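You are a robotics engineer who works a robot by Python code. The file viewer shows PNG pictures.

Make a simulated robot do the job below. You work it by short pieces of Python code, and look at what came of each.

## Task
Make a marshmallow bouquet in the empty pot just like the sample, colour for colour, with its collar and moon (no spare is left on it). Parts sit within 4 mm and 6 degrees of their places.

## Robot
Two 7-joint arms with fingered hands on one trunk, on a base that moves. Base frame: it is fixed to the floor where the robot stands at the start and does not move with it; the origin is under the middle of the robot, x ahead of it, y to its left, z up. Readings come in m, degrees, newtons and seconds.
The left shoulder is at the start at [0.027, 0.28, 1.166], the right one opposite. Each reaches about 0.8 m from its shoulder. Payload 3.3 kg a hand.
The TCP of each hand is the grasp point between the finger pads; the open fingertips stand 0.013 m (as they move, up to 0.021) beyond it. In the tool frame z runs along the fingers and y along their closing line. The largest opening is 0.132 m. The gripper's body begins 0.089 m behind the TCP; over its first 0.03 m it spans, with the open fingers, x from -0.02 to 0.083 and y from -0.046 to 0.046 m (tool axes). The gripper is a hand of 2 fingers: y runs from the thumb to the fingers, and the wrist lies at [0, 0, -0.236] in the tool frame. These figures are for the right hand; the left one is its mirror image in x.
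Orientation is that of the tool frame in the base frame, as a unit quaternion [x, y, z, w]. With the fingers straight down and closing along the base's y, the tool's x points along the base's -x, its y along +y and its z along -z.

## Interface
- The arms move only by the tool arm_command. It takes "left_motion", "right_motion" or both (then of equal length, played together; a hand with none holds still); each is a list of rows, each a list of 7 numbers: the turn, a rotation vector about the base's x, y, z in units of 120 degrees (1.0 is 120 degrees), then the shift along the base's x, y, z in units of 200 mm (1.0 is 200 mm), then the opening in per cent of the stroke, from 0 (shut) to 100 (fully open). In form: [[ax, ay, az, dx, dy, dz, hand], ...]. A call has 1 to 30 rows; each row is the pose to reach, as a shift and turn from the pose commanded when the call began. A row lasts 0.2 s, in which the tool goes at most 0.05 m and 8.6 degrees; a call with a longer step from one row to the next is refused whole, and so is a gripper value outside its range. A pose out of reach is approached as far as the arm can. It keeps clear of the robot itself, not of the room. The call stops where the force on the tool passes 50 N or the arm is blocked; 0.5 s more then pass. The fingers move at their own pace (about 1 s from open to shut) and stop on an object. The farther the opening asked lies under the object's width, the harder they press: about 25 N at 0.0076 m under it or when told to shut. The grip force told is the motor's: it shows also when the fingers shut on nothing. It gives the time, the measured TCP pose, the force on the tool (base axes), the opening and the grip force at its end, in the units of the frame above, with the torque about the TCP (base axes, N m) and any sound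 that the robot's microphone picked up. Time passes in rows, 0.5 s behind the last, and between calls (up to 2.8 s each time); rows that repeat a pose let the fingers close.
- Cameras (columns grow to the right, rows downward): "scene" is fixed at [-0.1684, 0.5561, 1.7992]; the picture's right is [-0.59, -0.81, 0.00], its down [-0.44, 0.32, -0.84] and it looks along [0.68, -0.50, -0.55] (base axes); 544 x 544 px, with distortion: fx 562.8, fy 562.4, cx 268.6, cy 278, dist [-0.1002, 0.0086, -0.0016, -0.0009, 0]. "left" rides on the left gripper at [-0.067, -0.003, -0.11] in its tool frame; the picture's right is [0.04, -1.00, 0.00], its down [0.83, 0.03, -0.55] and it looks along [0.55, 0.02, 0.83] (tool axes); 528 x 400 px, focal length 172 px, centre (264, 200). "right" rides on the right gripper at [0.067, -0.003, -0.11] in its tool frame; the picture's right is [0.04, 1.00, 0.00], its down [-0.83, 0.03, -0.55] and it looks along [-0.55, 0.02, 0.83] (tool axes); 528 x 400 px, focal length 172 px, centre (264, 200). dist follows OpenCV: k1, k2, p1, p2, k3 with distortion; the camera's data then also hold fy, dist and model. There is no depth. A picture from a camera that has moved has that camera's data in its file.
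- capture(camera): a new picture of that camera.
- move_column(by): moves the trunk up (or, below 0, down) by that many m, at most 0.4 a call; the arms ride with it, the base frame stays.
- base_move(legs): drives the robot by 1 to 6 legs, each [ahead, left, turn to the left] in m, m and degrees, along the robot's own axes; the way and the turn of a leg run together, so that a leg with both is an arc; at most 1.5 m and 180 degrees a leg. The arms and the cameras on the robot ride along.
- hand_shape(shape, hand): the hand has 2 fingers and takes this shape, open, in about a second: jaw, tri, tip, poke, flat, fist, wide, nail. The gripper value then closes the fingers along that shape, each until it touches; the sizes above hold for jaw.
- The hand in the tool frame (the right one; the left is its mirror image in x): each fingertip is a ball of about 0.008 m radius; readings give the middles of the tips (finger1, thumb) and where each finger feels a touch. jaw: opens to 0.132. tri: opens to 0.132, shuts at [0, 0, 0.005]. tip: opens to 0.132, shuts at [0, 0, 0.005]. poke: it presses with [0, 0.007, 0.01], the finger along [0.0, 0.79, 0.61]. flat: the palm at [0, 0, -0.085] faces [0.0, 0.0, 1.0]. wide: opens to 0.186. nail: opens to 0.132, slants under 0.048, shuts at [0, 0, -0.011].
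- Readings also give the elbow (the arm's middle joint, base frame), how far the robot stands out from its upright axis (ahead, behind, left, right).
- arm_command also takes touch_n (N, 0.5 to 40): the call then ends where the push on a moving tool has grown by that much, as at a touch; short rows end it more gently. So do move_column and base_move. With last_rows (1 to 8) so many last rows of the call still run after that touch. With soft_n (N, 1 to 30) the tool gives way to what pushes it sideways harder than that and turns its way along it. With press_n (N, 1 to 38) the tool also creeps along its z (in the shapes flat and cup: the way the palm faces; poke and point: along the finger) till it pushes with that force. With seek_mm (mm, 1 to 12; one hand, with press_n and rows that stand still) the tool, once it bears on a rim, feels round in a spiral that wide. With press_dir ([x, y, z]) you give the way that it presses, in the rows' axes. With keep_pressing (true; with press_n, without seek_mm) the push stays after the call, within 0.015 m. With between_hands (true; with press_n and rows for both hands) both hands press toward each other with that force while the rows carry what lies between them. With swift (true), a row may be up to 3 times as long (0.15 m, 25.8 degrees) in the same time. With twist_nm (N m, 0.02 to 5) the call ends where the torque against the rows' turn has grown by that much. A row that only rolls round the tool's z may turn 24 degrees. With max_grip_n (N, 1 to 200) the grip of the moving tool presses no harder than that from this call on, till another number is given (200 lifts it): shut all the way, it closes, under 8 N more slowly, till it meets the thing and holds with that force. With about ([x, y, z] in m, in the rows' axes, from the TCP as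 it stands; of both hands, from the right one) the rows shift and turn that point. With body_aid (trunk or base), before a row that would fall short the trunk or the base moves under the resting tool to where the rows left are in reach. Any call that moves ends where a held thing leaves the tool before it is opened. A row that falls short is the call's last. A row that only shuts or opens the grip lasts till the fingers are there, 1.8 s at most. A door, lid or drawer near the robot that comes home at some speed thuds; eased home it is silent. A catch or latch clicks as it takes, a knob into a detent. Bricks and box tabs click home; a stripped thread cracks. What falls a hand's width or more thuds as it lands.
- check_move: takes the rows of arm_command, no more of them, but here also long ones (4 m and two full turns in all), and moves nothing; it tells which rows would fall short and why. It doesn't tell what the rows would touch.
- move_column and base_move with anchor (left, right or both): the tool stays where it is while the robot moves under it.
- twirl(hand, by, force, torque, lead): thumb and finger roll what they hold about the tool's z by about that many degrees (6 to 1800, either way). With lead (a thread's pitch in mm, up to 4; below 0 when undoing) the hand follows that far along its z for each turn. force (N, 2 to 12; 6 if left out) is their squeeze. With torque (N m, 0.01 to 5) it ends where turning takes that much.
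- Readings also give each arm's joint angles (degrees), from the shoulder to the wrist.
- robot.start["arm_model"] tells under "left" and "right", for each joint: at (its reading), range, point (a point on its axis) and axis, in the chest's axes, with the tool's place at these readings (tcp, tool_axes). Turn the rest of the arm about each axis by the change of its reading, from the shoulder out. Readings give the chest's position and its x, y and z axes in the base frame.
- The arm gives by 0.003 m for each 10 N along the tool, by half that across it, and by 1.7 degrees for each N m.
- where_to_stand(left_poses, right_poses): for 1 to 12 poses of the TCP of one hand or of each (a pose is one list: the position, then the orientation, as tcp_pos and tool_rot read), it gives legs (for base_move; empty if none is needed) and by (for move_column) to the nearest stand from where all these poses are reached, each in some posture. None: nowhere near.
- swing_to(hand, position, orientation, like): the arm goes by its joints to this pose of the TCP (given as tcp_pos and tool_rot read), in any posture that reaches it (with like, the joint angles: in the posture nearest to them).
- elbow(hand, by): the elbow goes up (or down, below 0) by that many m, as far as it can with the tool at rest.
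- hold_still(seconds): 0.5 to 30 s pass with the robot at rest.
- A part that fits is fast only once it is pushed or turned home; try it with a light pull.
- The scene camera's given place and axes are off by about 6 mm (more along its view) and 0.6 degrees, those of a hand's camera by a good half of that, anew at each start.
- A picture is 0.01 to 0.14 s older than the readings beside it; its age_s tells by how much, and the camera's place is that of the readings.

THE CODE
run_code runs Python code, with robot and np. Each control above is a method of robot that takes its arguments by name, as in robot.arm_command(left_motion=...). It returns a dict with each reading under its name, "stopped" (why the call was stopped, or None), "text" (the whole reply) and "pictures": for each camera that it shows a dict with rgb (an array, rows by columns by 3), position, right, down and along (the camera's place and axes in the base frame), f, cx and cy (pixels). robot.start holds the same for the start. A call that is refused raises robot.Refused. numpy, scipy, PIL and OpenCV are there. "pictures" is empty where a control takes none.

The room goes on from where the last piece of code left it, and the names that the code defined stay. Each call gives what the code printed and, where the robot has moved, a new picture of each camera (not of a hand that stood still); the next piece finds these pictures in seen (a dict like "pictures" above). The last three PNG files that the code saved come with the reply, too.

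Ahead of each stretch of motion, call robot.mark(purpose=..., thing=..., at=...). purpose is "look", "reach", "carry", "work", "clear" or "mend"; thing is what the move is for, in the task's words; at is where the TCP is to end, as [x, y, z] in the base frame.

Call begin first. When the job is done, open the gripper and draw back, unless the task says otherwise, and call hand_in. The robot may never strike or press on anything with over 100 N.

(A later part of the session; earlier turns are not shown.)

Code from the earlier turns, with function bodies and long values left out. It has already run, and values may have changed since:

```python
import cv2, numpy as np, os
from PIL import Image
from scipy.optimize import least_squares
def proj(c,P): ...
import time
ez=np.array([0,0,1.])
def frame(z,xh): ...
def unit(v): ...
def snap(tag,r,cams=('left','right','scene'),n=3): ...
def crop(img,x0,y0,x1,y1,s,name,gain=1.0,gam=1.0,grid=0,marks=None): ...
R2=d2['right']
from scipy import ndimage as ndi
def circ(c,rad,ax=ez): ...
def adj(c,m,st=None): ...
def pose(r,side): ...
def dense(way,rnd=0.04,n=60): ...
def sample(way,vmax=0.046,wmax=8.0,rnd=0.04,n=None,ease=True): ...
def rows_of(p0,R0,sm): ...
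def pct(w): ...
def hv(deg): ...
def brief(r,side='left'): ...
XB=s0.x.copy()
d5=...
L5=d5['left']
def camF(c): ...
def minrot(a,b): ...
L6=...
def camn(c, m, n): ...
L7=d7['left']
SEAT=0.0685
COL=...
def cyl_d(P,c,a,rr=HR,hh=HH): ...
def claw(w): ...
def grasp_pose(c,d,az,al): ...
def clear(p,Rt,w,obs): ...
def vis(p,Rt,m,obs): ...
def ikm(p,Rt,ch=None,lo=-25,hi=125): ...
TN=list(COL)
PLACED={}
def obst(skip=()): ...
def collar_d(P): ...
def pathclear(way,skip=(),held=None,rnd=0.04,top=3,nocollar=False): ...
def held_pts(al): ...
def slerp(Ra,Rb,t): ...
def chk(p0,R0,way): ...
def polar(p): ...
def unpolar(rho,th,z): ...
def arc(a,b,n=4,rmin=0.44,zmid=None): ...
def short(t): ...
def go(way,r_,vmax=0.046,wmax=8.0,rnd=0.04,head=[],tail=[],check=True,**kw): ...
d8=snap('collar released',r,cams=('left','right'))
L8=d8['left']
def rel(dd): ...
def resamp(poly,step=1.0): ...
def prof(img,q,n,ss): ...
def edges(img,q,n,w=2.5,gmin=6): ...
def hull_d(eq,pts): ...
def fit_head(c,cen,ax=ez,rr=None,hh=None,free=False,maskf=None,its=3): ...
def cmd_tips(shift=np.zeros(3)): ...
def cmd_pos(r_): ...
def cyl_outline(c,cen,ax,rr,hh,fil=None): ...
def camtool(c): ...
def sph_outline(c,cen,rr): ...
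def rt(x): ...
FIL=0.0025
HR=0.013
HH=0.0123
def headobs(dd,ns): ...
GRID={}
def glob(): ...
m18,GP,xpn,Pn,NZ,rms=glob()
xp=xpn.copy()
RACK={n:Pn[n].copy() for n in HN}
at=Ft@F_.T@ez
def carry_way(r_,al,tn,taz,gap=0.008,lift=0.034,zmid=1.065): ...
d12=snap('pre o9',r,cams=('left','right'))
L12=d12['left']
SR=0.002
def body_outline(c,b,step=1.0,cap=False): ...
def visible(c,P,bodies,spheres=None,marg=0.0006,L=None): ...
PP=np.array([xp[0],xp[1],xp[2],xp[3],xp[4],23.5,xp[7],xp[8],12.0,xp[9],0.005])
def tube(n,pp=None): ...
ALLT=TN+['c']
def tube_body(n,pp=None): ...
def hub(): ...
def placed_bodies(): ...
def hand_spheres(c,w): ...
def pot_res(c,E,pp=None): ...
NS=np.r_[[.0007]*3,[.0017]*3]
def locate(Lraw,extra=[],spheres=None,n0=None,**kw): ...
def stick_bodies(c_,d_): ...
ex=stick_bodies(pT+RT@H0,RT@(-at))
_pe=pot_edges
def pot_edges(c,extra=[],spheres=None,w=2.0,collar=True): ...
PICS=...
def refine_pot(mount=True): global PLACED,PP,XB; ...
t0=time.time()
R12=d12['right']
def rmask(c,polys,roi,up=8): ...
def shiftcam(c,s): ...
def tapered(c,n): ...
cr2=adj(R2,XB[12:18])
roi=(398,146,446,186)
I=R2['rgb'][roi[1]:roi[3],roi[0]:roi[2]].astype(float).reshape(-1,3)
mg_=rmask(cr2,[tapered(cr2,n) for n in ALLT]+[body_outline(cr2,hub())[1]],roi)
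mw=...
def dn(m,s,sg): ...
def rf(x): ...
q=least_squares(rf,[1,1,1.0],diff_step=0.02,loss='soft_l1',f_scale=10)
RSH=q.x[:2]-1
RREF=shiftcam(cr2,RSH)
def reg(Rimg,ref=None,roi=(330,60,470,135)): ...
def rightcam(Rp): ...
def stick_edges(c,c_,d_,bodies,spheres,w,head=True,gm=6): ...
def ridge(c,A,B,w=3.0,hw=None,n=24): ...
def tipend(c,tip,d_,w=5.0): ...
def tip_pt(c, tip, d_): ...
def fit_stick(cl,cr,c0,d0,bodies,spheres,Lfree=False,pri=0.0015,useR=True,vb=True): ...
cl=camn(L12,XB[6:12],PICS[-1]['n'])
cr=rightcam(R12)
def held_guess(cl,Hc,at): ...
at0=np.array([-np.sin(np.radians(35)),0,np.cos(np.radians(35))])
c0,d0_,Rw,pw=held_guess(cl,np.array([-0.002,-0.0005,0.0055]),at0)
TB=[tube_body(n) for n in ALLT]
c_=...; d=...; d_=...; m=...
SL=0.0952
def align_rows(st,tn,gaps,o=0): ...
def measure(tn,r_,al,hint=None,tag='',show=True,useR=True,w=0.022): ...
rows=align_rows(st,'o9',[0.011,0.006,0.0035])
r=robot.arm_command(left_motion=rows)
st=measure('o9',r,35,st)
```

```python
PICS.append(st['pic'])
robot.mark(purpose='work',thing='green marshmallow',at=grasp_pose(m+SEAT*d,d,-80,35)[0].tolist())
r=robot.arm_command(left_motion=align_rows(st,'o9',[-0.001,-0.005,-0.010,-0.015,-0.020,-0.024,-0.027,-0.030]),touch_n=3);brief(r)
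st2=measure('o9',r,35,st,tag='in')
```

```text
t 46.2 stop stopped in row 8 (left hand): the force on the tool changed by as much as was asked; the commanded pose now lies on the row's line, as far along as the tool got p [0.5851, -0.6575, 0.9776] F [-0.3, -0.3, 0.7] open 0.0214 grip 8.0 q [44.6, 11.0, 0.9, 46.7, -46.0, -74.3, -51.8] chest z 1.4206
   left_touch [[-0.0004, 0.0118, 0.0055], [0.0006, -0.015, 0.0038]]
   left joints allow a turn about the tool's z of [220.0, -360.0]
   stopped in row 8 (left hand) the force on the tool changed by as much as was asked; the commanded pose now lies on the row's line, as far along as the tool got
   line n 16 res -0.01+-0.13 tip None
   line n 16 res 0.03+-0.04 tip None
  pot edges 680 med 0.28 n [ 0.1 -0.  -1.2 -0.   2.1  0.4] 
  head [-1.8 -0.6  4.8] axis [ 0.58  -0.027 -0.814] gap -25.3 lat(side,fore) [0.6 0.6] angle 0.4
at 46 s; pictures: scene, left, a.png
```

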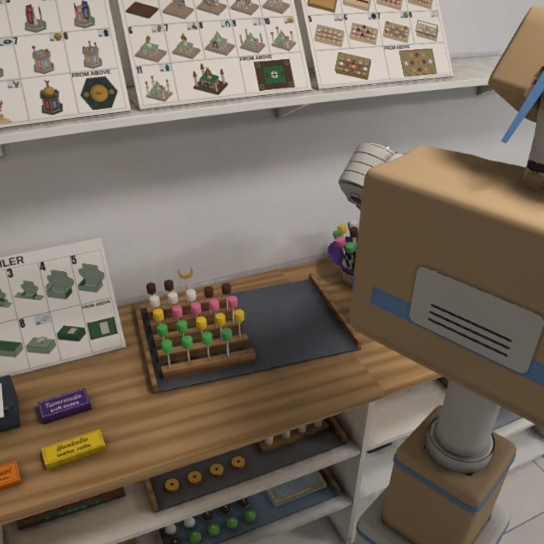

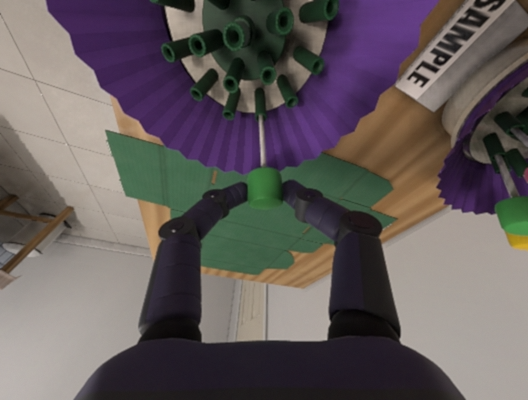

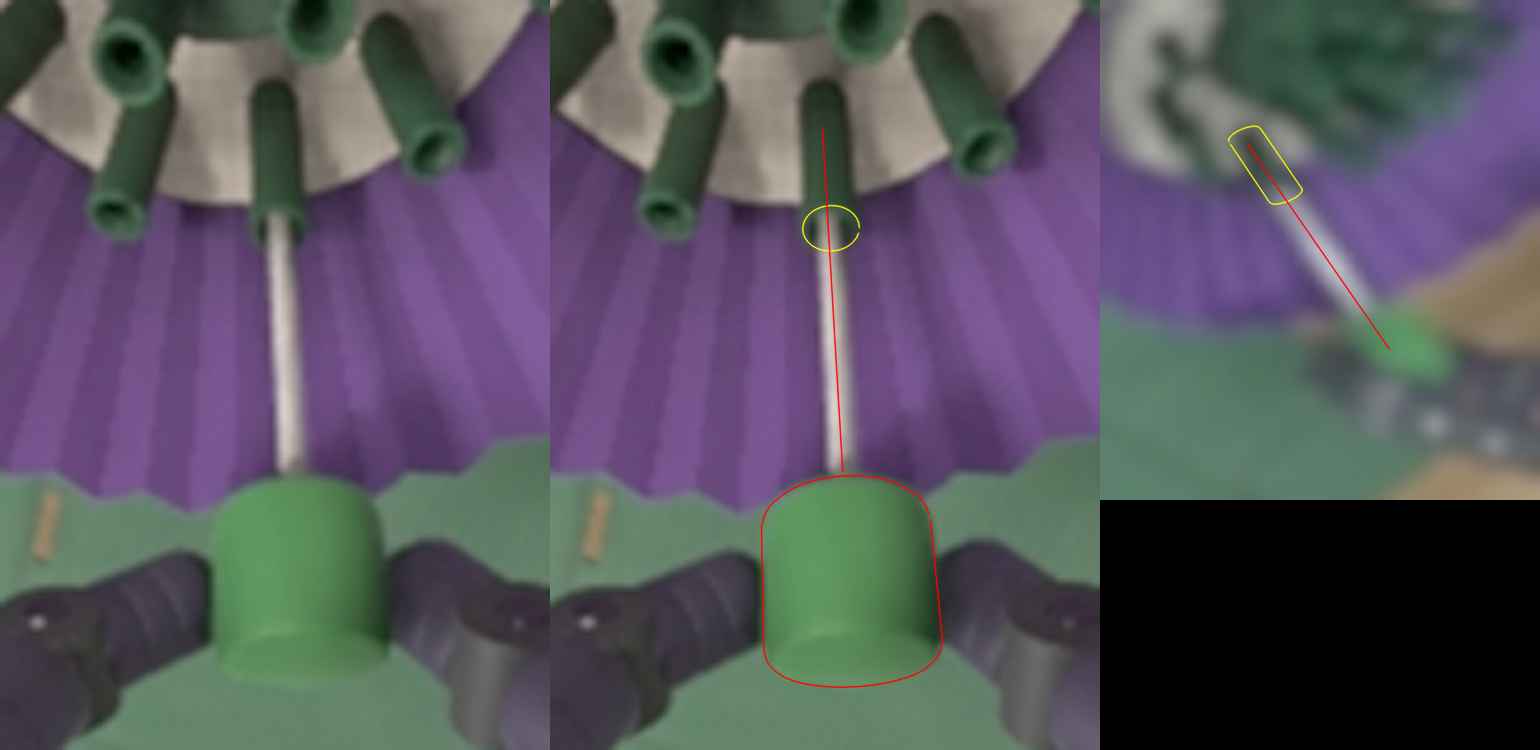

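```python
SEAT=0.0698;PICS.append(st2['pic'])
xp[:2]=PP[:2]
MOONR=np.array([GP[0],GP[1],0.955])+4*GP[4]*hv(GP[3])+2*GP[5]*hv(GP[3]+90)
def seat(n): m,d=tube(n);return m+SEAT*d,d
PLACED['o9']=seat('o9');WR=pct(0.031);WO=pct(0.038)
def tube_options(tn,top=40):
    m,d=tube(tn);obs=[v for k,v in PLACED.items() if k!='c'];o=[]
    for al in (20,25,30,35,40,45):
        for az in range(-150,-4,5):
            p,Rt=grasp_pose(m+SEAT*d,d,az,al);mg=min(ikm(p,Rt,lo=-15,hi=100),ikm(p+0.04*d,Rt,lo=-15,hi=100))
            if mg<6: continue
            c=min(clear(p+e*d,Rt,0.031,obs) for e in (0,0.02));v=vis(p+0.032*d,Rt,m,obs)
            cost=max(0,10-c*1000)**2*0.2+max(0,8-v*1000)**2*0.1+max(0,20-mg)**2*0.02+((az+77)/25)**2*0.5+((al-35)/10)**2*0.3
            o.append((cost,al,az,round(c*1000,1),round(v*1000,1),round(mg)))
    return sorted(o)[:top]
def pick_options(n,al):
    obs=[(c,ez) for k,c in RACK.items() if k!=n];nat=polar(RACK[n])[1];o=[]
    for az in range(-30,66,5):
        p,Rt=grasp_pose(RACK[n],ez,az,al);mg=min(ikm(p,Rt,lo=-60,hi=100),ikm(p+0.045*ez,Rt,lo=-60,hi=100));c=clear(p,Rt,0.038,obs)
        if MOONR is not None: C=claw(0.038);c=min(c,(cyl_d(p+C[:,:3]@Rt.T,MOONR,ez,0.022,0.022)-C[:,3]).min())
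        if mg<3 or c<0.004: continue
        o.append((max(0,10-c*1000)**2*0.2+max(0,20-mg)**2*0.01+((az-nat)/30)**2*0.5,az,round(c*1000,1),round(mg)))
    return sorted(o)
def smooth_rnd(way,first=0.015,last=0.02): return [first]+[0.04]*(len(way)-4)+[last]
def reach_way(a,n,al,az):
    pg,Rg=grasp_pose(RACK[n],ez,az,al);b=(pg+0.05*ez-0.005*Rg[:,2],Rg,WO)
    zm=max(1.02,a[0][2]+0.005) 
    return [a]+arc(a,b,zmid=zm)+[b,(pg,Rg,WO)]
def carry_way(p0,R0,n,pi_,Ri,d,extra=0.0):
    front=GRID[n][0]==0;c=(pi_+0.022*d+0.014*ez,Ri,0);rho,th=polar(p0)
    b2=(p0+(0.05+extra)*ez,R0,0)
    if extra>0.03: return [(p0,R0,0),b2]+arc(b2,c,zmid=1.075)+[c,(pi_,Ri,0)]
    v=(unpolar(max(rho,0.34)+0.005,th-np.degrees(0.075/rho),p0[2]+0.085),slerp(R0,Ri,0.13),0)
    return [(p0,R0,0),b2,v]+arc(v,c,n=3,zmid=1.075)+[c,(pi_,Ri,0)]
def best_carry(p0,R0,n,al,tn,pi_,Ri):
    d=tube(tn)[1];o=[]
    for extra in (0,0.02,0.045,0.07):
        w=carry_way(p0,R0,n,pi_,Ri,d,extra);pc=[x for x in pathclear(w,skip=(n,tn),held=held_pts(al),top=4,rnd=smooth_rnd(w)) if x[0]!='table' and 0.02<x[2]<0.97]
        o.append((w,pc))
        if not pc or pc[0][1]>9: return w,pc
    return max(o,key=lambda t:t[1][0][1])
def plan(r_,d_out,n,tn,tries=10,als=None):
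    p0,R0=pose(r_,'left');a=(p0+0.035*d_out,R0,WR) if d_out is not None else (p0,R0,WR);m,d=tube(tn);cands=[];PO_={}
    for c1,al,taz,cl,v,mg in tube_options(tn):
        if als and al not in als: continue
        if al not in PO_: PO_[al]=pick_options(n,al)[:5]
        for c2,az,cl2,mg2 in PO_[al]: cands.append((c1+c2,al,az,taz,(cl2,mg2),(cl,v,mg)))
    cands.sort();seen_={}
    for cd in cands:
        _,al,az,taz=cd[:4]
        if seen_.get((al,az),0)>=1: continue
        seen_[al,az]=seen_.get((al,az),0)+1;tries-=1
        if tries<0: break
        w1=reach_way(a,n,al,az);pi_,Ri=grasp_pose(m+(SL+0.006)*d,d,taz,al);w2,pc=best_carry(w1[-1][0],w1[-1][1],n,al,tn,pi_,Ri)
        t=short(chk(p0,R0,w1+w2[1:]+[(pi_-0.036*d,Ri,0)]));print(' ',n,tn,'al',al,'az',az,'taz',taz,cd[4],cd[5],t)
        if t=='ok':
            print('  reach',pathclear(w1,skip=(n,),rnd=smooth_rnd(w1,0.03)),'carry',pc);return dict(n=n,tn=tn,al=al,az=az,taz=taz)
print(tube_options('o8')[:8]);print(tube_options('o10')[:4]);print(tube_options('o7')[:4])
pl=plan(r,tube('o9')[1],'Y2','o8');print(pl)
```

```text
[(np.float64(1.9004828556788707), 45, -55, np.float64(7.5), 50.0, 30), (np.float64(4.0926583873754065), 45, -60, np.float64(5.8), 50.0, 32), (np.float64(7.038788418294594), 40, -65, np.float64(4.1), 50.0, 31), (np.float64(7.263788418294522), 45, -65, np.float64(4.1), 50.0, 34), (np.float64(10.707768935756638), 35, -70, np.float64(2.7), np.float64(47.6), 22), (np.float64(10.782768935756486), 40, -70, np.float64(2.7), np.float64(49.3), 32), (np.float64(11.007768935756488), 45, -70, np.float64(2.7), 50.0, 35), (np.float64(14.788946423545363), 45, -75, np.float64(1.5), np.float64(49.4), 36)]
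[(0.2592, 35, -95, np.float64(10.3), 50.0, 25), (0.3342, 40, -95, np.float64(10.3), 50.0, 29), (np.float64(0.34824654468854904), 30, -95, np.float64(10.3), 50.0, 19), (np.float64(0.4320662205078687), 35, -100, np.float64(12.2), 50.0, 19)]
[(0.0032, 35, -75, np.float64(44.5), 50.0, 24), (0.0072, 35, -80, np.float64(43.3), 50.0, 27), (0.0512, 35, -85, np.float64(42.3), 50.0, 28), (0.07819999999999999, 40, -75, np.float64(44.5), 50.0, 29)]
  Y2 o8 al 45 az 15 taz -55 (np.float64(10.7), 24) (np.float64(7.5), 50.0, 30) ok
  reach [('sample', np.float64(-1.4), np.float64(0.26)), ('Y1', np.float64(10.0), np.float64(0.99)), ('o9', np.float64(12.7), np.float64(0.05))] carry [('o9', np.float64(9.1), np.float64(0.92)), ('o9s', np.float64(18.5), np.float64(0.92))]
{'n': 'Y2', 'tn': 'o8', 'al': 45, 'az': 15, 'taz': -55}
at 46 s; pictures: scene
```

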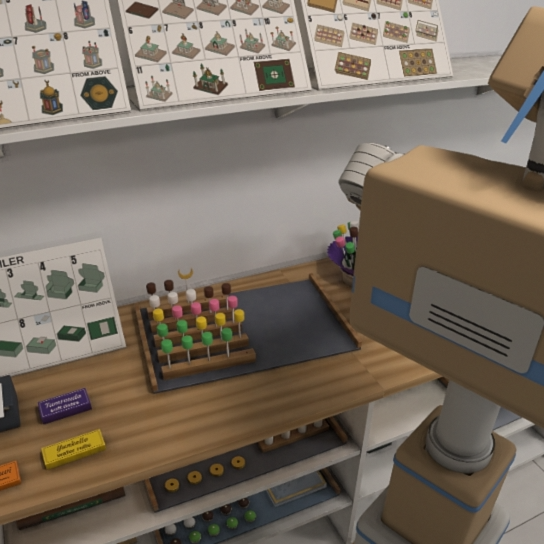

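```python
def arc(a,b,n=4,rmid=0.43,zmid=None):
    (r0,t0),(r1,t1)=polar(a[0]),polar(b[0]);o=[]
    for i in range(1,n+1):
        t=i/(n+1);th=t0+(t1-t0)*t;rho=r0+(r1-r0)*t;bump=np.sin(np.pi*t)**0.6;rho+=max(0,rmid-rho)*bump
        cap=rmid+0.01+0.2*max(0,(abs(th+46)-12)/35)**1.3;rho=min(rho,cap);z=a[0][2]+(b[0][2]-a[0][2])*t
        if zmid: z+=max(0,zmid-z)*min(1,bump*1.2)
        o.append((unpolar(rho,th,z),slerp(a[1],b[1],t),a[2]+(b[2]-a[2])*t))
    return o
def midclear(w,skip,held=None,lo=0.03,hi=0.965,first=0.015):
    Pd,Rd,Od=dense(w,smooth_rnd(w,first));n=len(Pd);idx=np.arange(int(lo*n),int(hi*n),10);O=obst(skip);O.pop('table');allP=[];allr=[]
    for i in idx:
        C=np.vstack([claw(max(Od[i]*0.00132,0.022)),[[0,0,z,.045] for z in (-.16,-.2,-.24)]])
        if held is not None: C=np.vstack([C,held])
        allP.append(Pd[i]+C[:,:3]@Rd[int(i)].as_matrix().T);allr.append(C[:,3])
    P=np.concatenate(allP);rr=np.concatenate(allr);nC=len(allr[0]);res=[]
    for k,(c,a,r_,h_) in O.items():
        dd=cyl_d(P,c,a,r_,h_)-rr;j=np.argmin(dd);res.append((round(float(dd[j])*1000,1),k,round(float(idx[j//nC]/n),2)))
    dd=collar_d(P)-rr;res.append((round(float(dd.min())*1000,1),'collar',round(float(idx[np.argmin(dd)//nC]/n),2)))
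    return sorted(res)[:3]
def reach_way(a,n,al,az,gp=None):
    pg,Rg=gp or grasp_pose(RACK[n],ez,az,al);b=(pg+0.05*ez-0.005*Rg[:,2],Rg,WO);best=None
    for zm in (1.03,1.05,1.075,1.11):
        w=[a]+arc(a,b,zmid=zm)+[b,(pg,Rg,WO)];pc=midclear(w,(n,),lo=0.02,hi=0.95,first=0.03)
        if best is None or pc[0][0]>best[1][0][0]+1: best=(w,pc)
        if pc[0][0]>12: break
    return best
def carry_way(p0,R0,pi_,Ri,d,extra,zm,up):
    c=(pi_+0.02*d+up*ez,Ri,0);rho,th=polar(p0);b2=(p0+(0.05+extra)*ez,R0,0)
    if extra>0.03: return [(p0,R0,0),b2]+arc(b2,c,zmid=zm)+[c,(pi_,Ri,0)]
    v=(unpolar(max(rho,0.34)+0.005,th-np.degrees(0.075/rho),p0[2]+0.085+extra),slerp(R0,Ri,0.13),0)
    return [(p0,R0,0),b2,v]+arc(v,c,n=3,zmid=zm)+[c,(pi_,Ri,0)]
def best_carry(p0,R0,n,al,tn,pi_,Ri,held=None):
    d=tube(tn)[1];held=held_pts(al) if held is None else held;best=None
    for extra in (0,0.02,0.045,0.075):
        pc=midclear(carry_way(p0,R0,pi_,Ri,d,extra,1.08,0.02),(n,tn),held,lo=0.05,hi=0.5)
        if best is None or pc[0][0]>best[1]+1: best=(extra,pc[0][0])
        if pc[0][0]>10: break
    extra=best[0];best=None
    for zm,up in ((1.07,0.014),(1.09,0.03),(1.11,0.045),(1.125,0.06),(1.14,0.08)):
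        w=carry_way(p0,R0,pi_,Ri,d,extra,zm,up);pc=midclear(w,(n,tn),held,lo=0.5)
        if best is None or pc[0][0]>best[1][0][0]+1: best=(w,pc)
        if pc[0][0]>10: break
    return best[0],midclear(best[0],(n,tn),held,lo=0.05)
def plan(r_,d_out,n,tn,tries=8,als=None):
    p0,R0=pose(r_,'left');a=(p0+0.035*d_out,R0,WR) if d_out is not None else (p0,R0,WR);m,d=tube(tn);cands=[];PO_={}
    for c1,al,taz,cl,v,mg in tube_options(tn):
        if als and al not in als: continue
        if al not in PO_: PO_[al]=pick_options(n,al)
        for c2,az,cl2,mg2 in PO_[al]: cands.append((c1+c2,al,az,taz,(float(cl2),mg2),(float(cl),float(v),mg)))
    cands.sort();seen_=[]
    for cd in cands:
        _,al,az,taz=cd[:4]
        if any(al==s[0] and abs(az-s[1])<15 and abs(taz-s[2])<20 for s in seen_): continue
        seen_.append((al,az,taz));tries-=1
        if tries<0: break
        w1,pc1=reach_way(a,n,al,az);pi_,Ri=grasp_pose(m+(SL+0.006)*d,d,taz,al);w2,pc=best_carry(w1[-1][0],w1[-1][1],n,al,tn,pi_,Ri)
        t=short(chk(p0,R0,w1+w2[1:]+[(pi_-0.036*d,Ri,0),(pi_,Ri,0)]));print(' ',n,tn,'al',al,'az',az,'taz',taz,cd[4],cd[5],t)
        if t=='ok':
            print('  reach',pc1,'carry',pc);return dict(n=n,tn=tn,al=al,az=az,taz=taz)
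CN={'G':'green','Y':'yellow','P':'pink','W':'white','B':'brown'}
def thing(n): return 'moon' if n in('M','c') else CN[COL.get(n,n)[0]]+' marshmallow'
def release(tn,r_,dist=0.035,wr=None):
    wr=wr or WR;p0,R0=pose(r_,'left');d=tube(tn)[1];robot.mark(purpose='clear',thing=thing(tn),at=(p0+dist*d).tolist())
    rr=robot.arm_command(left_motion=rows_of(p0,R0,[(p0,R0,wr)]+[(p0+s*dist*d,R0,wr) for s in (0.25,0.65,1)]));brief(rr);return rr
def reach(pl,r_):
    p0,R0=pose(r_,'left');off=p0-cmd_pos(r_);w,pc=reach_way((p0,R0,WR),pl['n'],pl['al'],pl['az']);print(pc,'off',(off*1000).round(1));assert pc[0][0]>3
    pg=w[-1][0];w=[w[0]]+[(p+off,Rm,o) for p,Rm,o in w[1:]];robot.mark(purpose='reach',thing=thing(pl['n']),at=pg.tolist())
    return go(w,r_,rnd=smooth_rnd(w,0.03),tail=[])
def look_grasp(pl,r_,held=False):
    dd=snap(('held ' if held else 'at ')+pl['n'],r_,cams=('left',));L=dd['left'];cw=adj(L,XB[6:12]);ct=adj(camtool(L),XB[6:12]);p_,F_=camF(cw);pt_,Ft=camF(ct);Rw=F_@Ft.T
    ht=pt_+Rw.T@(RACK[pl['n']]-p_);ax=Rw.T@ez;x,e,md=fit_head(ct,ht,ax);pg,Rg=grasp_pose(RACK[pl['n']],ez,pl['az'],pl['al']);want=Rg.T@(RACK[pl['n']]-pg)
    print('  head in tool: map',(ht*1000).round(1),'seen',(x[:3]*1000).round(1),'wanted',(want*1000).round(1),'fit %.2f'%md)
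    crop(L['rgb'],190,90,340,240,4,'b.png',gam=0.7,marks=[(cyl_outline(ct,x[:3],ax,HR,HH)[0],(255,0,0),'l')])
    return x[:3],want,ax,ct
pl=plan(r,tube('o9')[1],'Y2','o8');print(pl)
r=release('o9',r)
dd=snap('released o9',r,cams=('left','right'));crop(dd['left']['rgb'],170,0,350,200,4,'a.png',gam=0.7)
```

```text
Y2 o8 al 45 az 15 taz -55 (10.7, 24) (7.5, 50.0, 30) ok
  reach [(14.6, 'o9', 0.03), (28.1, 'Y1', 0.95), (39.2, 'o9s', 0.03)] carry [(16.1, 'o9', 0.93), (24.3, 'o9s', 0.93), (26.1, 'ti10', 0.9)]
{'n': 'Y2', 'tn': 'o8', 'al': 45, 'az': 15, 'taz': -55}
t 48.0 stop None p [0.5907, -0.669, 1.0115] F [0.4, 0.5, -0.5] open 0.0309 grip 0.0 q [48.9, 10.4, 4.0, 45.7, -48.9, -78.8, -51.2] chest z 1.4206
   left joints allow a turn about the tool's z of [220.0, -360.0]
at 48 s; pictures: scene, left, a.png
```

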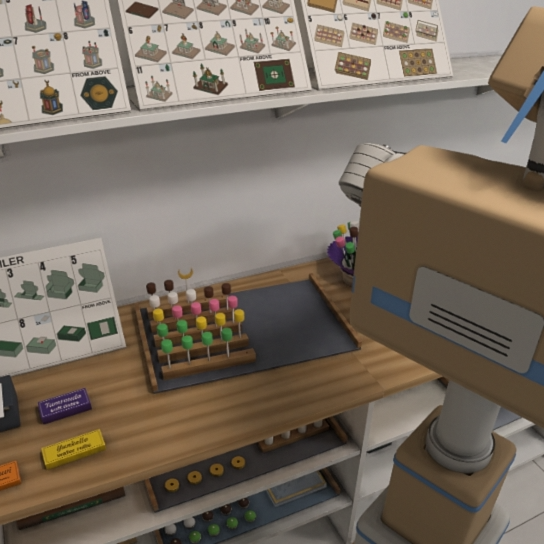

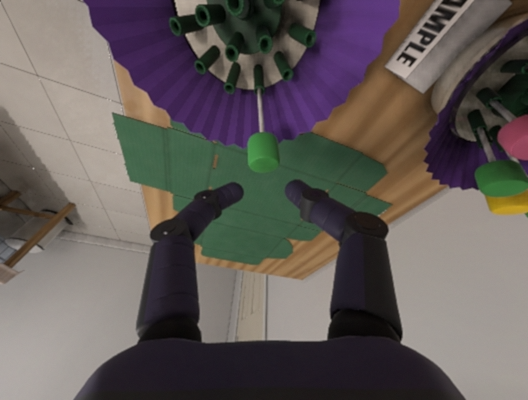

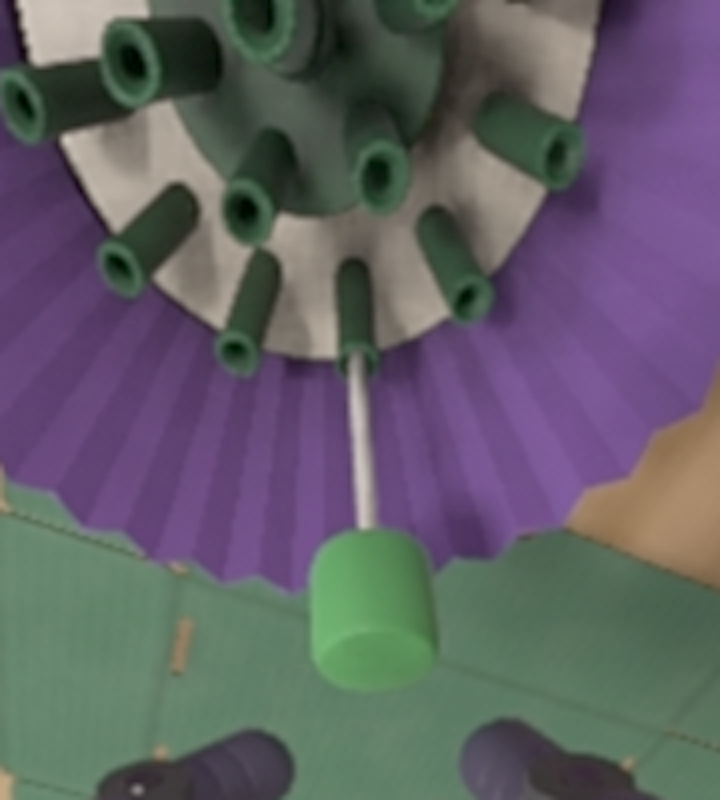

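```python
REST={}
def check_seated(tn,dd,w=0.031):
    L=dd['left'];sp=hand_spheres(L,w);n,E=locate(L,[],sp);cl=camn(L,XB[6:12],n);cr=shiftcam(RREF,[-0.03,0.04]);cr['rgb']=dd['right']['rgb']
    keep=PLACED.pop(tn);bodies=[tube_body(k) for k in ALLT]+placed_bodies();PLACED[tn]=keep
    c_,d_,Lx,D,he=fit_stick(cl,cr,*seat(tn),bodies,sp,pri=0.003,vb=False);m,d=tube(tn);q=c_-[PP[0],PP[1],0]
    print('  %s rests: depth %.1f r %.1f z %.1f azimuth off %.1f mm tilt %.1f off-axis %.1f'%(tn,(SL-(c_-m)@d)*1000,np.hypot(*q[:2])*1000,q[2]*1000,(c_-m)@np.cross(ez,unit(d*[1,1,0]))*1000,np.degrees(np.arccos(d_[2])),np.degrees(np.arccos(d_@d))))
    REST[tn]=(c_,d_);PICS.append(dict(L=L,ex=[],sp=sp,collar=True,pl=dict(PLACED),n=n))
check_seated('o9',dd)
r=reach(pl,r);seen_h,want,ax,ct=look_grasp(pl,r)
```

```text
o9 rests: depth 24.0 r 85.8 z 972.5 azimuth off -0.3 mm tilt 24.3 off-axis 1.4
[(13.3, 'o9', 0.04), (28.0, 'Y1', 0.95), (38.0, 'o9s', 0.03)] off [-0.5  0.7  1.3]
18 rows t 52.8 stop None p [0.8063, -0.0941, 0.9308] F [0.0, 0.5, -0.6] open 0.0375 grip 0.1 q [-55.5, 48.2, -8.3, 107.2, 39.8, -70.4, 11.1] chest z 1.4201
   left joints allow a turn about the tool's z of [290.0, -220.0]
  head in tool: map [ 0.4 -1.3  7.1] seen [ 0.  -0.3  5.9] wanted [-1.4  0.   6.4] fit 0.31
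at 53 s; pictures: scene, left, b.png
```

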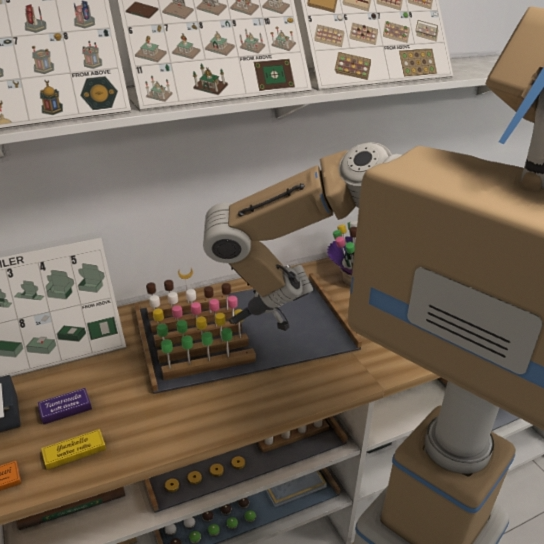

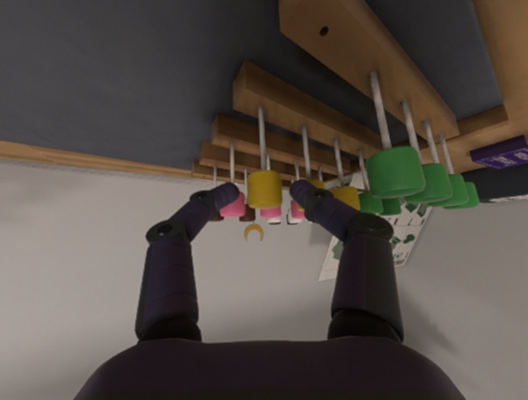

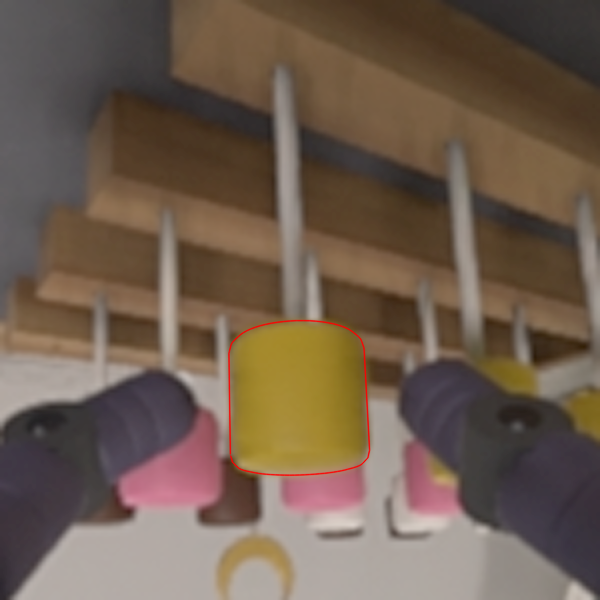

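```python
def close(pl,r_,seen_h,want,ax,tol=0.002):
    p0,R0=pose(r_,'left');e=seen_h-want;e_ax=e@ax;e_p=e-e_ax*ax
    sm=[(p0,R0,0)]
    if np.linalg.norm(e_p)>tol or abs(e_ax)>0.003: tg=p0+R0@(0.8*e);sm=[(tg,R0,WO),(tg,R0,0)];print('  corrected',(e*1000).round(1))
    rr=robot.arm_command(left_motion=rows_of(p0,R0,sm),max_grip_n=8);brief(rr)
    assert 0.019<rr['left_opening']<0.0245 and len(rr.get('left_touch',[]))>=2
    return rr
def inhand(pl,r_):
    Hc,want,ax,ct=look_grasp(pl,r_,held=True)
    # the foot stays in its hole, so a shifted head means a lean
    P,e,nn,sc=ridge(ct,Hc-0.025*ax,Hc-0.07*ax,w=4);s=(Hc-P)@ax;k=sc>5
    if k.sum()>8:
        q=least_squares(lambda x:((proj(ct,Hc-s[k,None]*unit(ax+[0,x[0],0]))-e[k])*nn[k]).sum(1),[0.0],loss='soft_l1',f_scale=0.3);ax=unit(ax+[0,q.x[0],0])
    print('  axis in tool',ax.round(3));return dict(Hc=Hc,ax=ax)
def carry(pl,r_,ih,gap=0.006):
    p0,R0=pose(r_,'left');off=p0-cmd_pos(r_);m,d=tube(pl['tn']);_,Ri=grasp_pose(m,d,pl['taz'],pl['al']);Ri=minrot(Ri@ih['ax'],d)@Ri;pi_=m+(SL+gap)*d-Ri@ih['Hc']
    w,pc=best_carry(p0,R0,pl['n'],pl['al'],pl['tn'],pi_,Ri);print(pc,'off',(off*1000).round(1));assert pc[0][0]>3
    w=w[:2]+[(p+off,Rm,o) for p,Rm,o in w[2:]]
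    c=chk(p0,R0,w[1:]+[(w[-1][0]-0.036*d,Ri,0)]);assert c.startswith('every'),c
    robot.mark(purpose='carry',thing=thing(pl['n']),at=(pi_-(0.0255+gap)*d).tolist())
    sm=sample(w,rnd=smooth_rnd(w));e1=(p0+0.008*ez,R0,0)
    rr=go(w,r_,rnd=smooth_rnd(w),head=[e1] if np.linalg.norm(sm[0][0]-p0)>0.016 else []);RACK.pop(pl['n'],None);return rr
def insert(pl,st):
    tn=pl['tn'];m,d=tube(tn);PICS.append(st['pic']);g0=st['gap'];lat=np.linalg.norm(st['lat'])
    gs=([min(g0,0.004),0.003] if lat>0.001 or g0>0.006 else [])+[0.0,-0.005,-0.010,-0.015,-0.020,-0.0235,-0.0265,-0.0295]
    robot.mark(purpose='work',thing=thing(tn),at=(st['pw']-(g0+0.0255)*d).tolist())
    rr=robot.arm_command(left_motion=align_rows(st,tn,gs),touch_n=3);print(' ',len(gs),'rows',rr['stopped'] and rr['stopped'][:22],rr['left_contact_force'],rr['left_tcp_pos']);return rr
r=close(pl,r,seen_h,want,ax);ih=inhand(pl,r);r=carry(pl,r,ih);st=measure(pl['tn'],r,pl['al'],ih)
```

```text
t 54.2 stop None p [0.8064, -0.0941, 0.9309] F [-0.2, 0.9, 0.0] open 0.0231 grip 8.0 q [-55.5, 48.2, -8.2, 107.2, 39.8, -70.4, 11.1] chest z 1.4201
   left_mean force [-0.13, 0.07, 0.47]
   left_touch [[0.0001, 0.0117, 0.0055], [0.0008, -0.0127, 0.0051]]
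   right_mean force [-0.21, -0.04, 0.13]
   left joints allow a turn about the tool's z of [290.0, -220.0]
  head in tool: map [ 0.2 -1.3  7.1] seen [ 1.5 -0.   8.4] wanted [-1.4  0.   6.4] fit 0.34
  axis in tool [ 0.708 -0.008 -0.706]
[(18.9, 'o9', 0.92), (25.7, 'ti10', 0.9), (26.6, 'ti8', 0.92)] off [ 0.4 -1.1 -0.9]
20 rows t 59.4 stop None p [0.5361, -0.6678, 1.0075] F [0.4, -0.4, -0.4] open 0.0231 grip 7.7 q [44.0, 7.7, -44.6, 61.5, -6.4, -89.1, -30.7] chest z 1.4201
   left_touch [[0.0, 0.012, 0.0052], [0.001, -0.0133, 0.0049]]
   left joints allow a turn about the tool's z of [250.0, -180.0]
   line n 24 res -0.01+-0.11 tip (-0.11, 40)
   line n 24 res -0.03+-0.16 tip (0.22, 21)
  pot edges 607 med 0.45 n [ 0.1  0.7 -1.5  0.9 -0.8  0.1] 
  head [0.7 0.  7. ] axis [ 0.721  0.003 -0.693] gap 4.4 lat(side,fore) [ 0.9 -4. ] angle 1.2
at 59 s; pictures: scene, left, b.png, a.png
```

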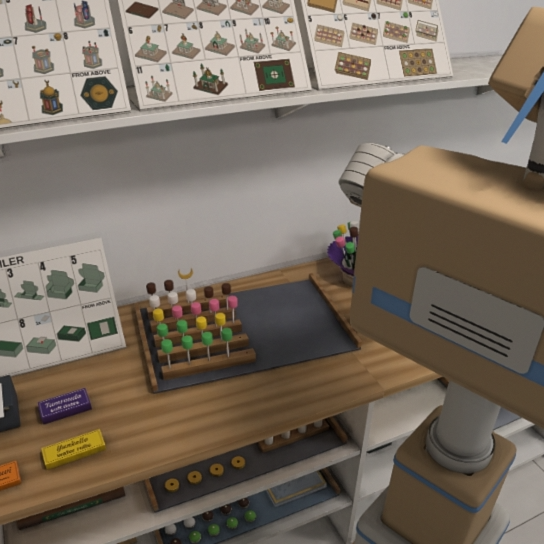

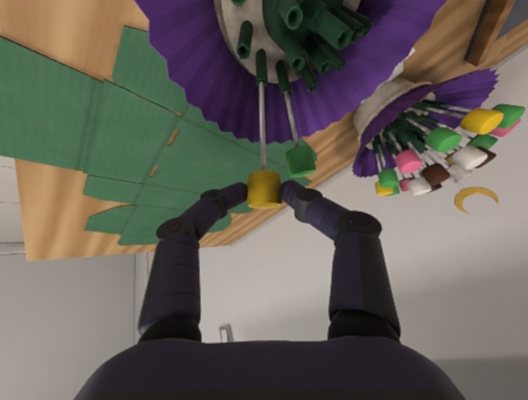

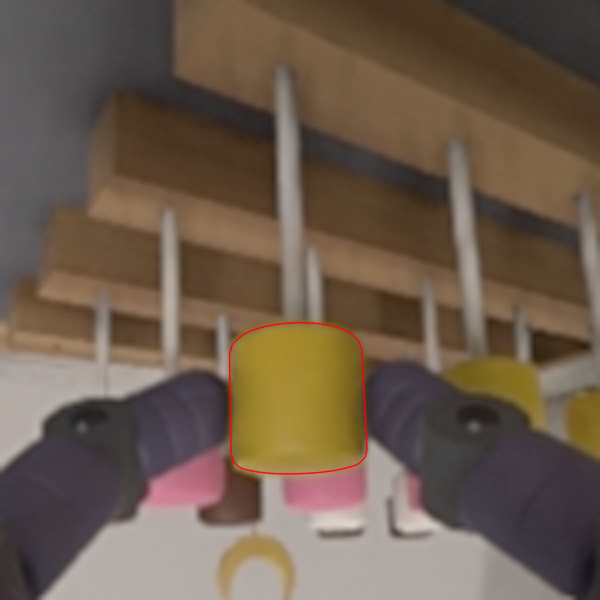

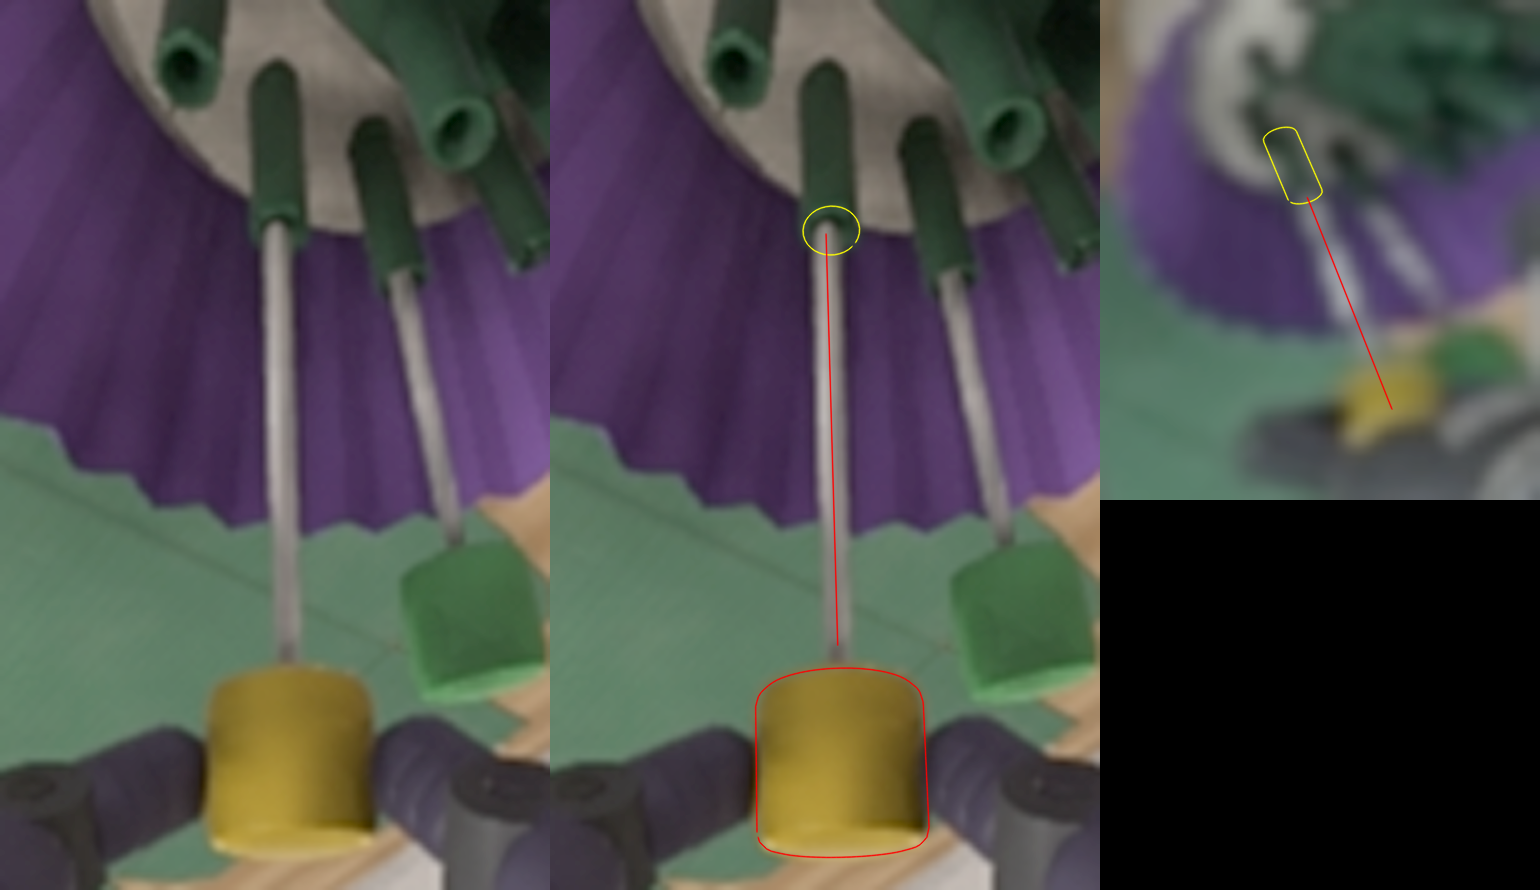

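```python
def home(pl,r_,st,lim=0.0022):
    tn=pl['tn']
    for k in range(2):
        if np.linalg.norm(st['lat'])<(lim if k==0 else 0.0016): break
        PICS.append(st['pic']);g0=st['gap'];rows=align_rows(st,tn,[max(0.0035,min(g0,0.006)),0.0035])
        r_=robot.arm_command(left_motion=rows);st=measure(tn,r_,pl['al'],st,show=False)
    r_=insert(pl,st);s2=measure(tn,r_,pl['al'],st,tag='in');return r_,s2
r,st2=home(pl,r,st)
```

```text
line n 24 res -0.02+-0.10 tip (-0.03, 19)
   line n 24 res 0.10+-0.19 tip (-0.17, 25)
  pot edges 603 med 0.46 n [ 0.7  0.7 -1.1  1.6 -1.5 -0.6] 
  head [0.6 0.  6.9] axis [ 0.72   0.004 -0.694] gap 3.5 lat(side,fore) [-1.1  1.3] angle 0.3
   line n 24 res -0.00+-0.12 tip (-0.04, 35)
   line n 24 res 0.09+-0.11 tip (-0.08, 29)
  pot edges 612 med 0.46 n [-0.2  0.8 -1.   1.2 -0.6  1. ] 
  head [ 0.5 -0.   6.7] axis [ 0.721  0.003 -0.693] gap 3.4 lat(side,fore) [ 1.6 -1.2] angle 0.2
  10 rows stopped in row 10 (lef [-0.6, -0.7, 0.9] [0.5421, -0.6566, 0.9802]
   line n 16 res -0.03+-0.06 tip None
   line n 16 res 0.21+-0.09 tip None
  pot edges 791 med 0.42 n [-0.4  1.2 -0.1  0.1 -1.2  0. ] 
  head [0.8 0.1 6.5] axis [ 0.709 -0.012 -0.706] gap -25.4 lat(side,fore) [-0.1  2.3] angle 1.3
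at 64 s; pictures: scene, left, a.png
```

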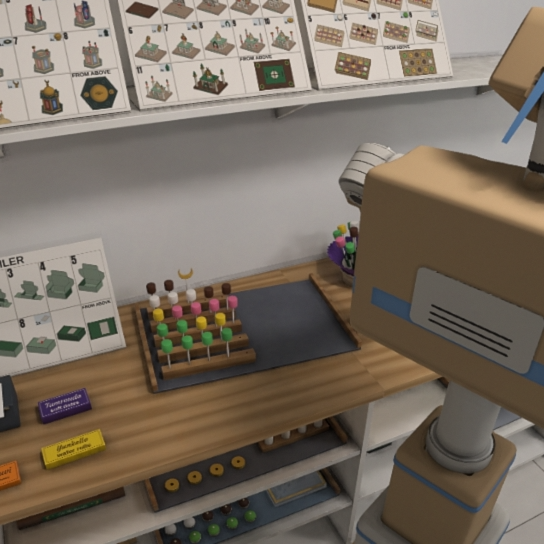

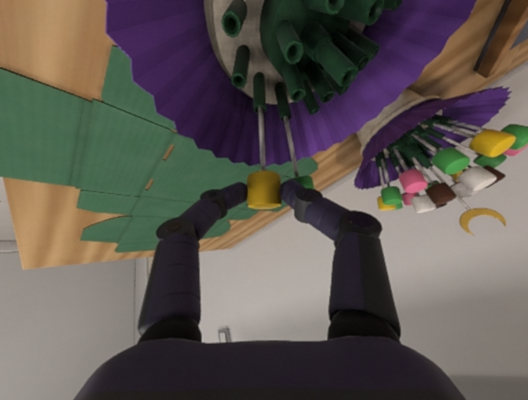

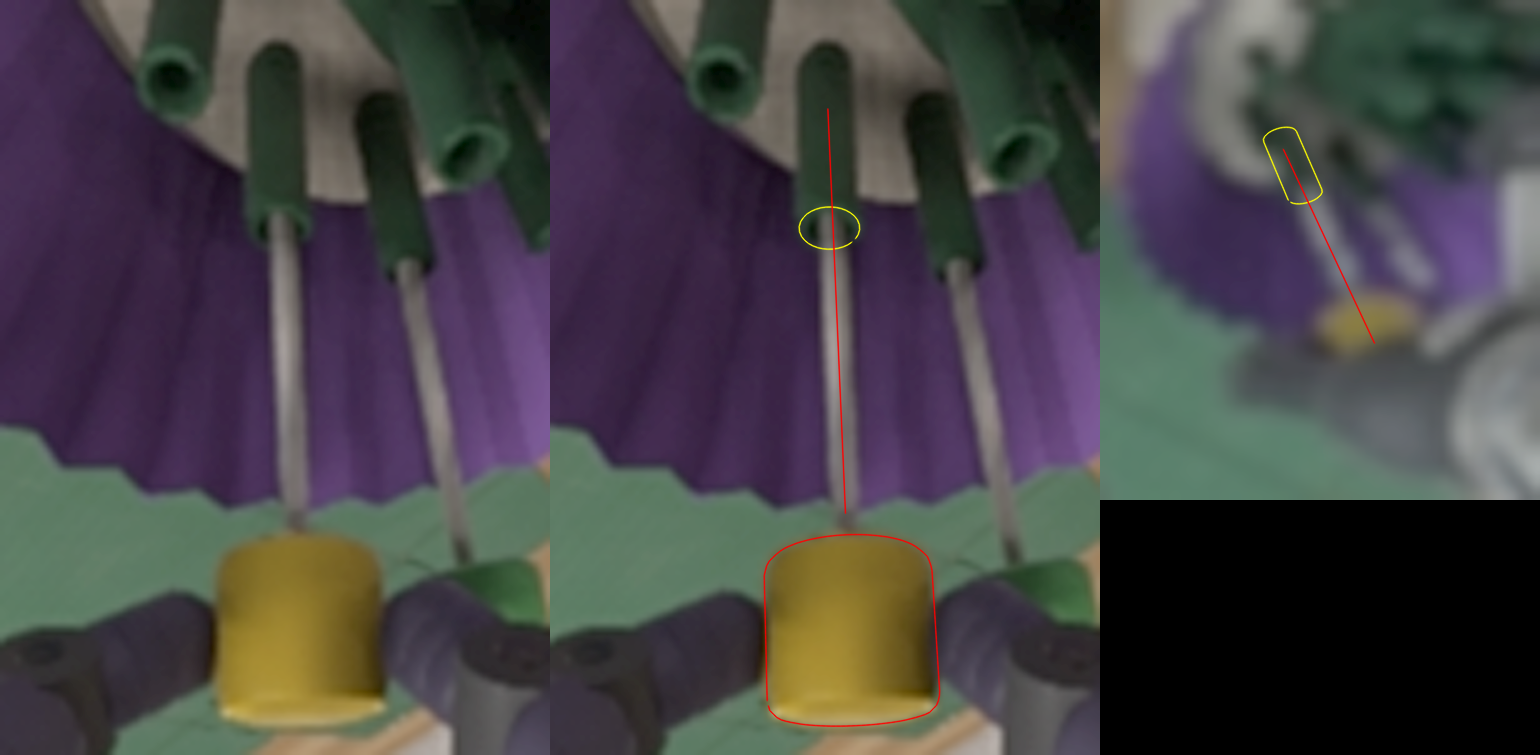

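```python
def finish(pl,r_,nxt=None):
    tn=pl['tn'];PLACED[tn]=seat(tn);p2=None
    if nxt: p2=plan(r_,tube(tn)[1],*nxt)
    r_=release(tn,r_);dd=snap('released '+tn,r_,cams=('left','right'));check_seated(tn,dd);crop(dd['left']['rgb'],150,0,380,200,3,'c.png',gam=0.7)
    return r_,p2
r,pl=finish(pl,r,('P3','o10'));print(pl)
if pl: r=reach(pl,r);seen_h,want,ax,ct=look_grasp(pl,r)
```

```text
P3 o10 al 35 az 15 taz -95 (11.1, 35) (10.3, 50.0, 25) ok
  reach [(13.7, 'o8', 0.05), (21.0, 'o9', 0.08), (26.6, 'P2', 0.95)] carry [(27.1, 'o9', 0.96), (27.8, 'P2', 0.05), (33.6, 'o9s', 0.96)]
t 65.6 stop None p [0.5401, -0.6703, 1.0107] F [-0.2, 0.5, -0.1] open 0.0319 grip 0.1 q [43.9, 8.6, -44.4, 62.6, -6.8, -88.5, -30.4] chest z 1.4201
   left joints allow a turn about the tool's z of [250.0, -190.0]
  o8 rests: depth 25.4 r 84.8 z 971.4 azimuth off 1.6 mm tilt 23.7 off-axis 1.0
{'n': 'P3', 'tn': 'o10', 'al': 35, 'az': 15, 'taz': -95}
[(12.4, 'o8', 0.05), (19.8, 'o9', 0.08), (26.6, 'P2', 0.95)] off [ 0.7 -1.3  0. ]
18 rows t 70.4 stop None p [0.8697, -0.1137, 0.9328] F [-0.2, 0.1, 0.3] open 0.0375 grip 0.0 q [-19.9, 4.4, 56.5, 98.9, 11.4, -64.4, -56.7] chest z 1.4202
   left joints allow a turn about the tool's z of [270.0, -360.0]
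  head in tool: map [-3.1 -2.2  6.3] seen [-1.5 -0.8  7. ] wanted [-1.1  0.   6.6] fit 0.27
at 70 s; pictures: scene, left, c.png, b.png
```

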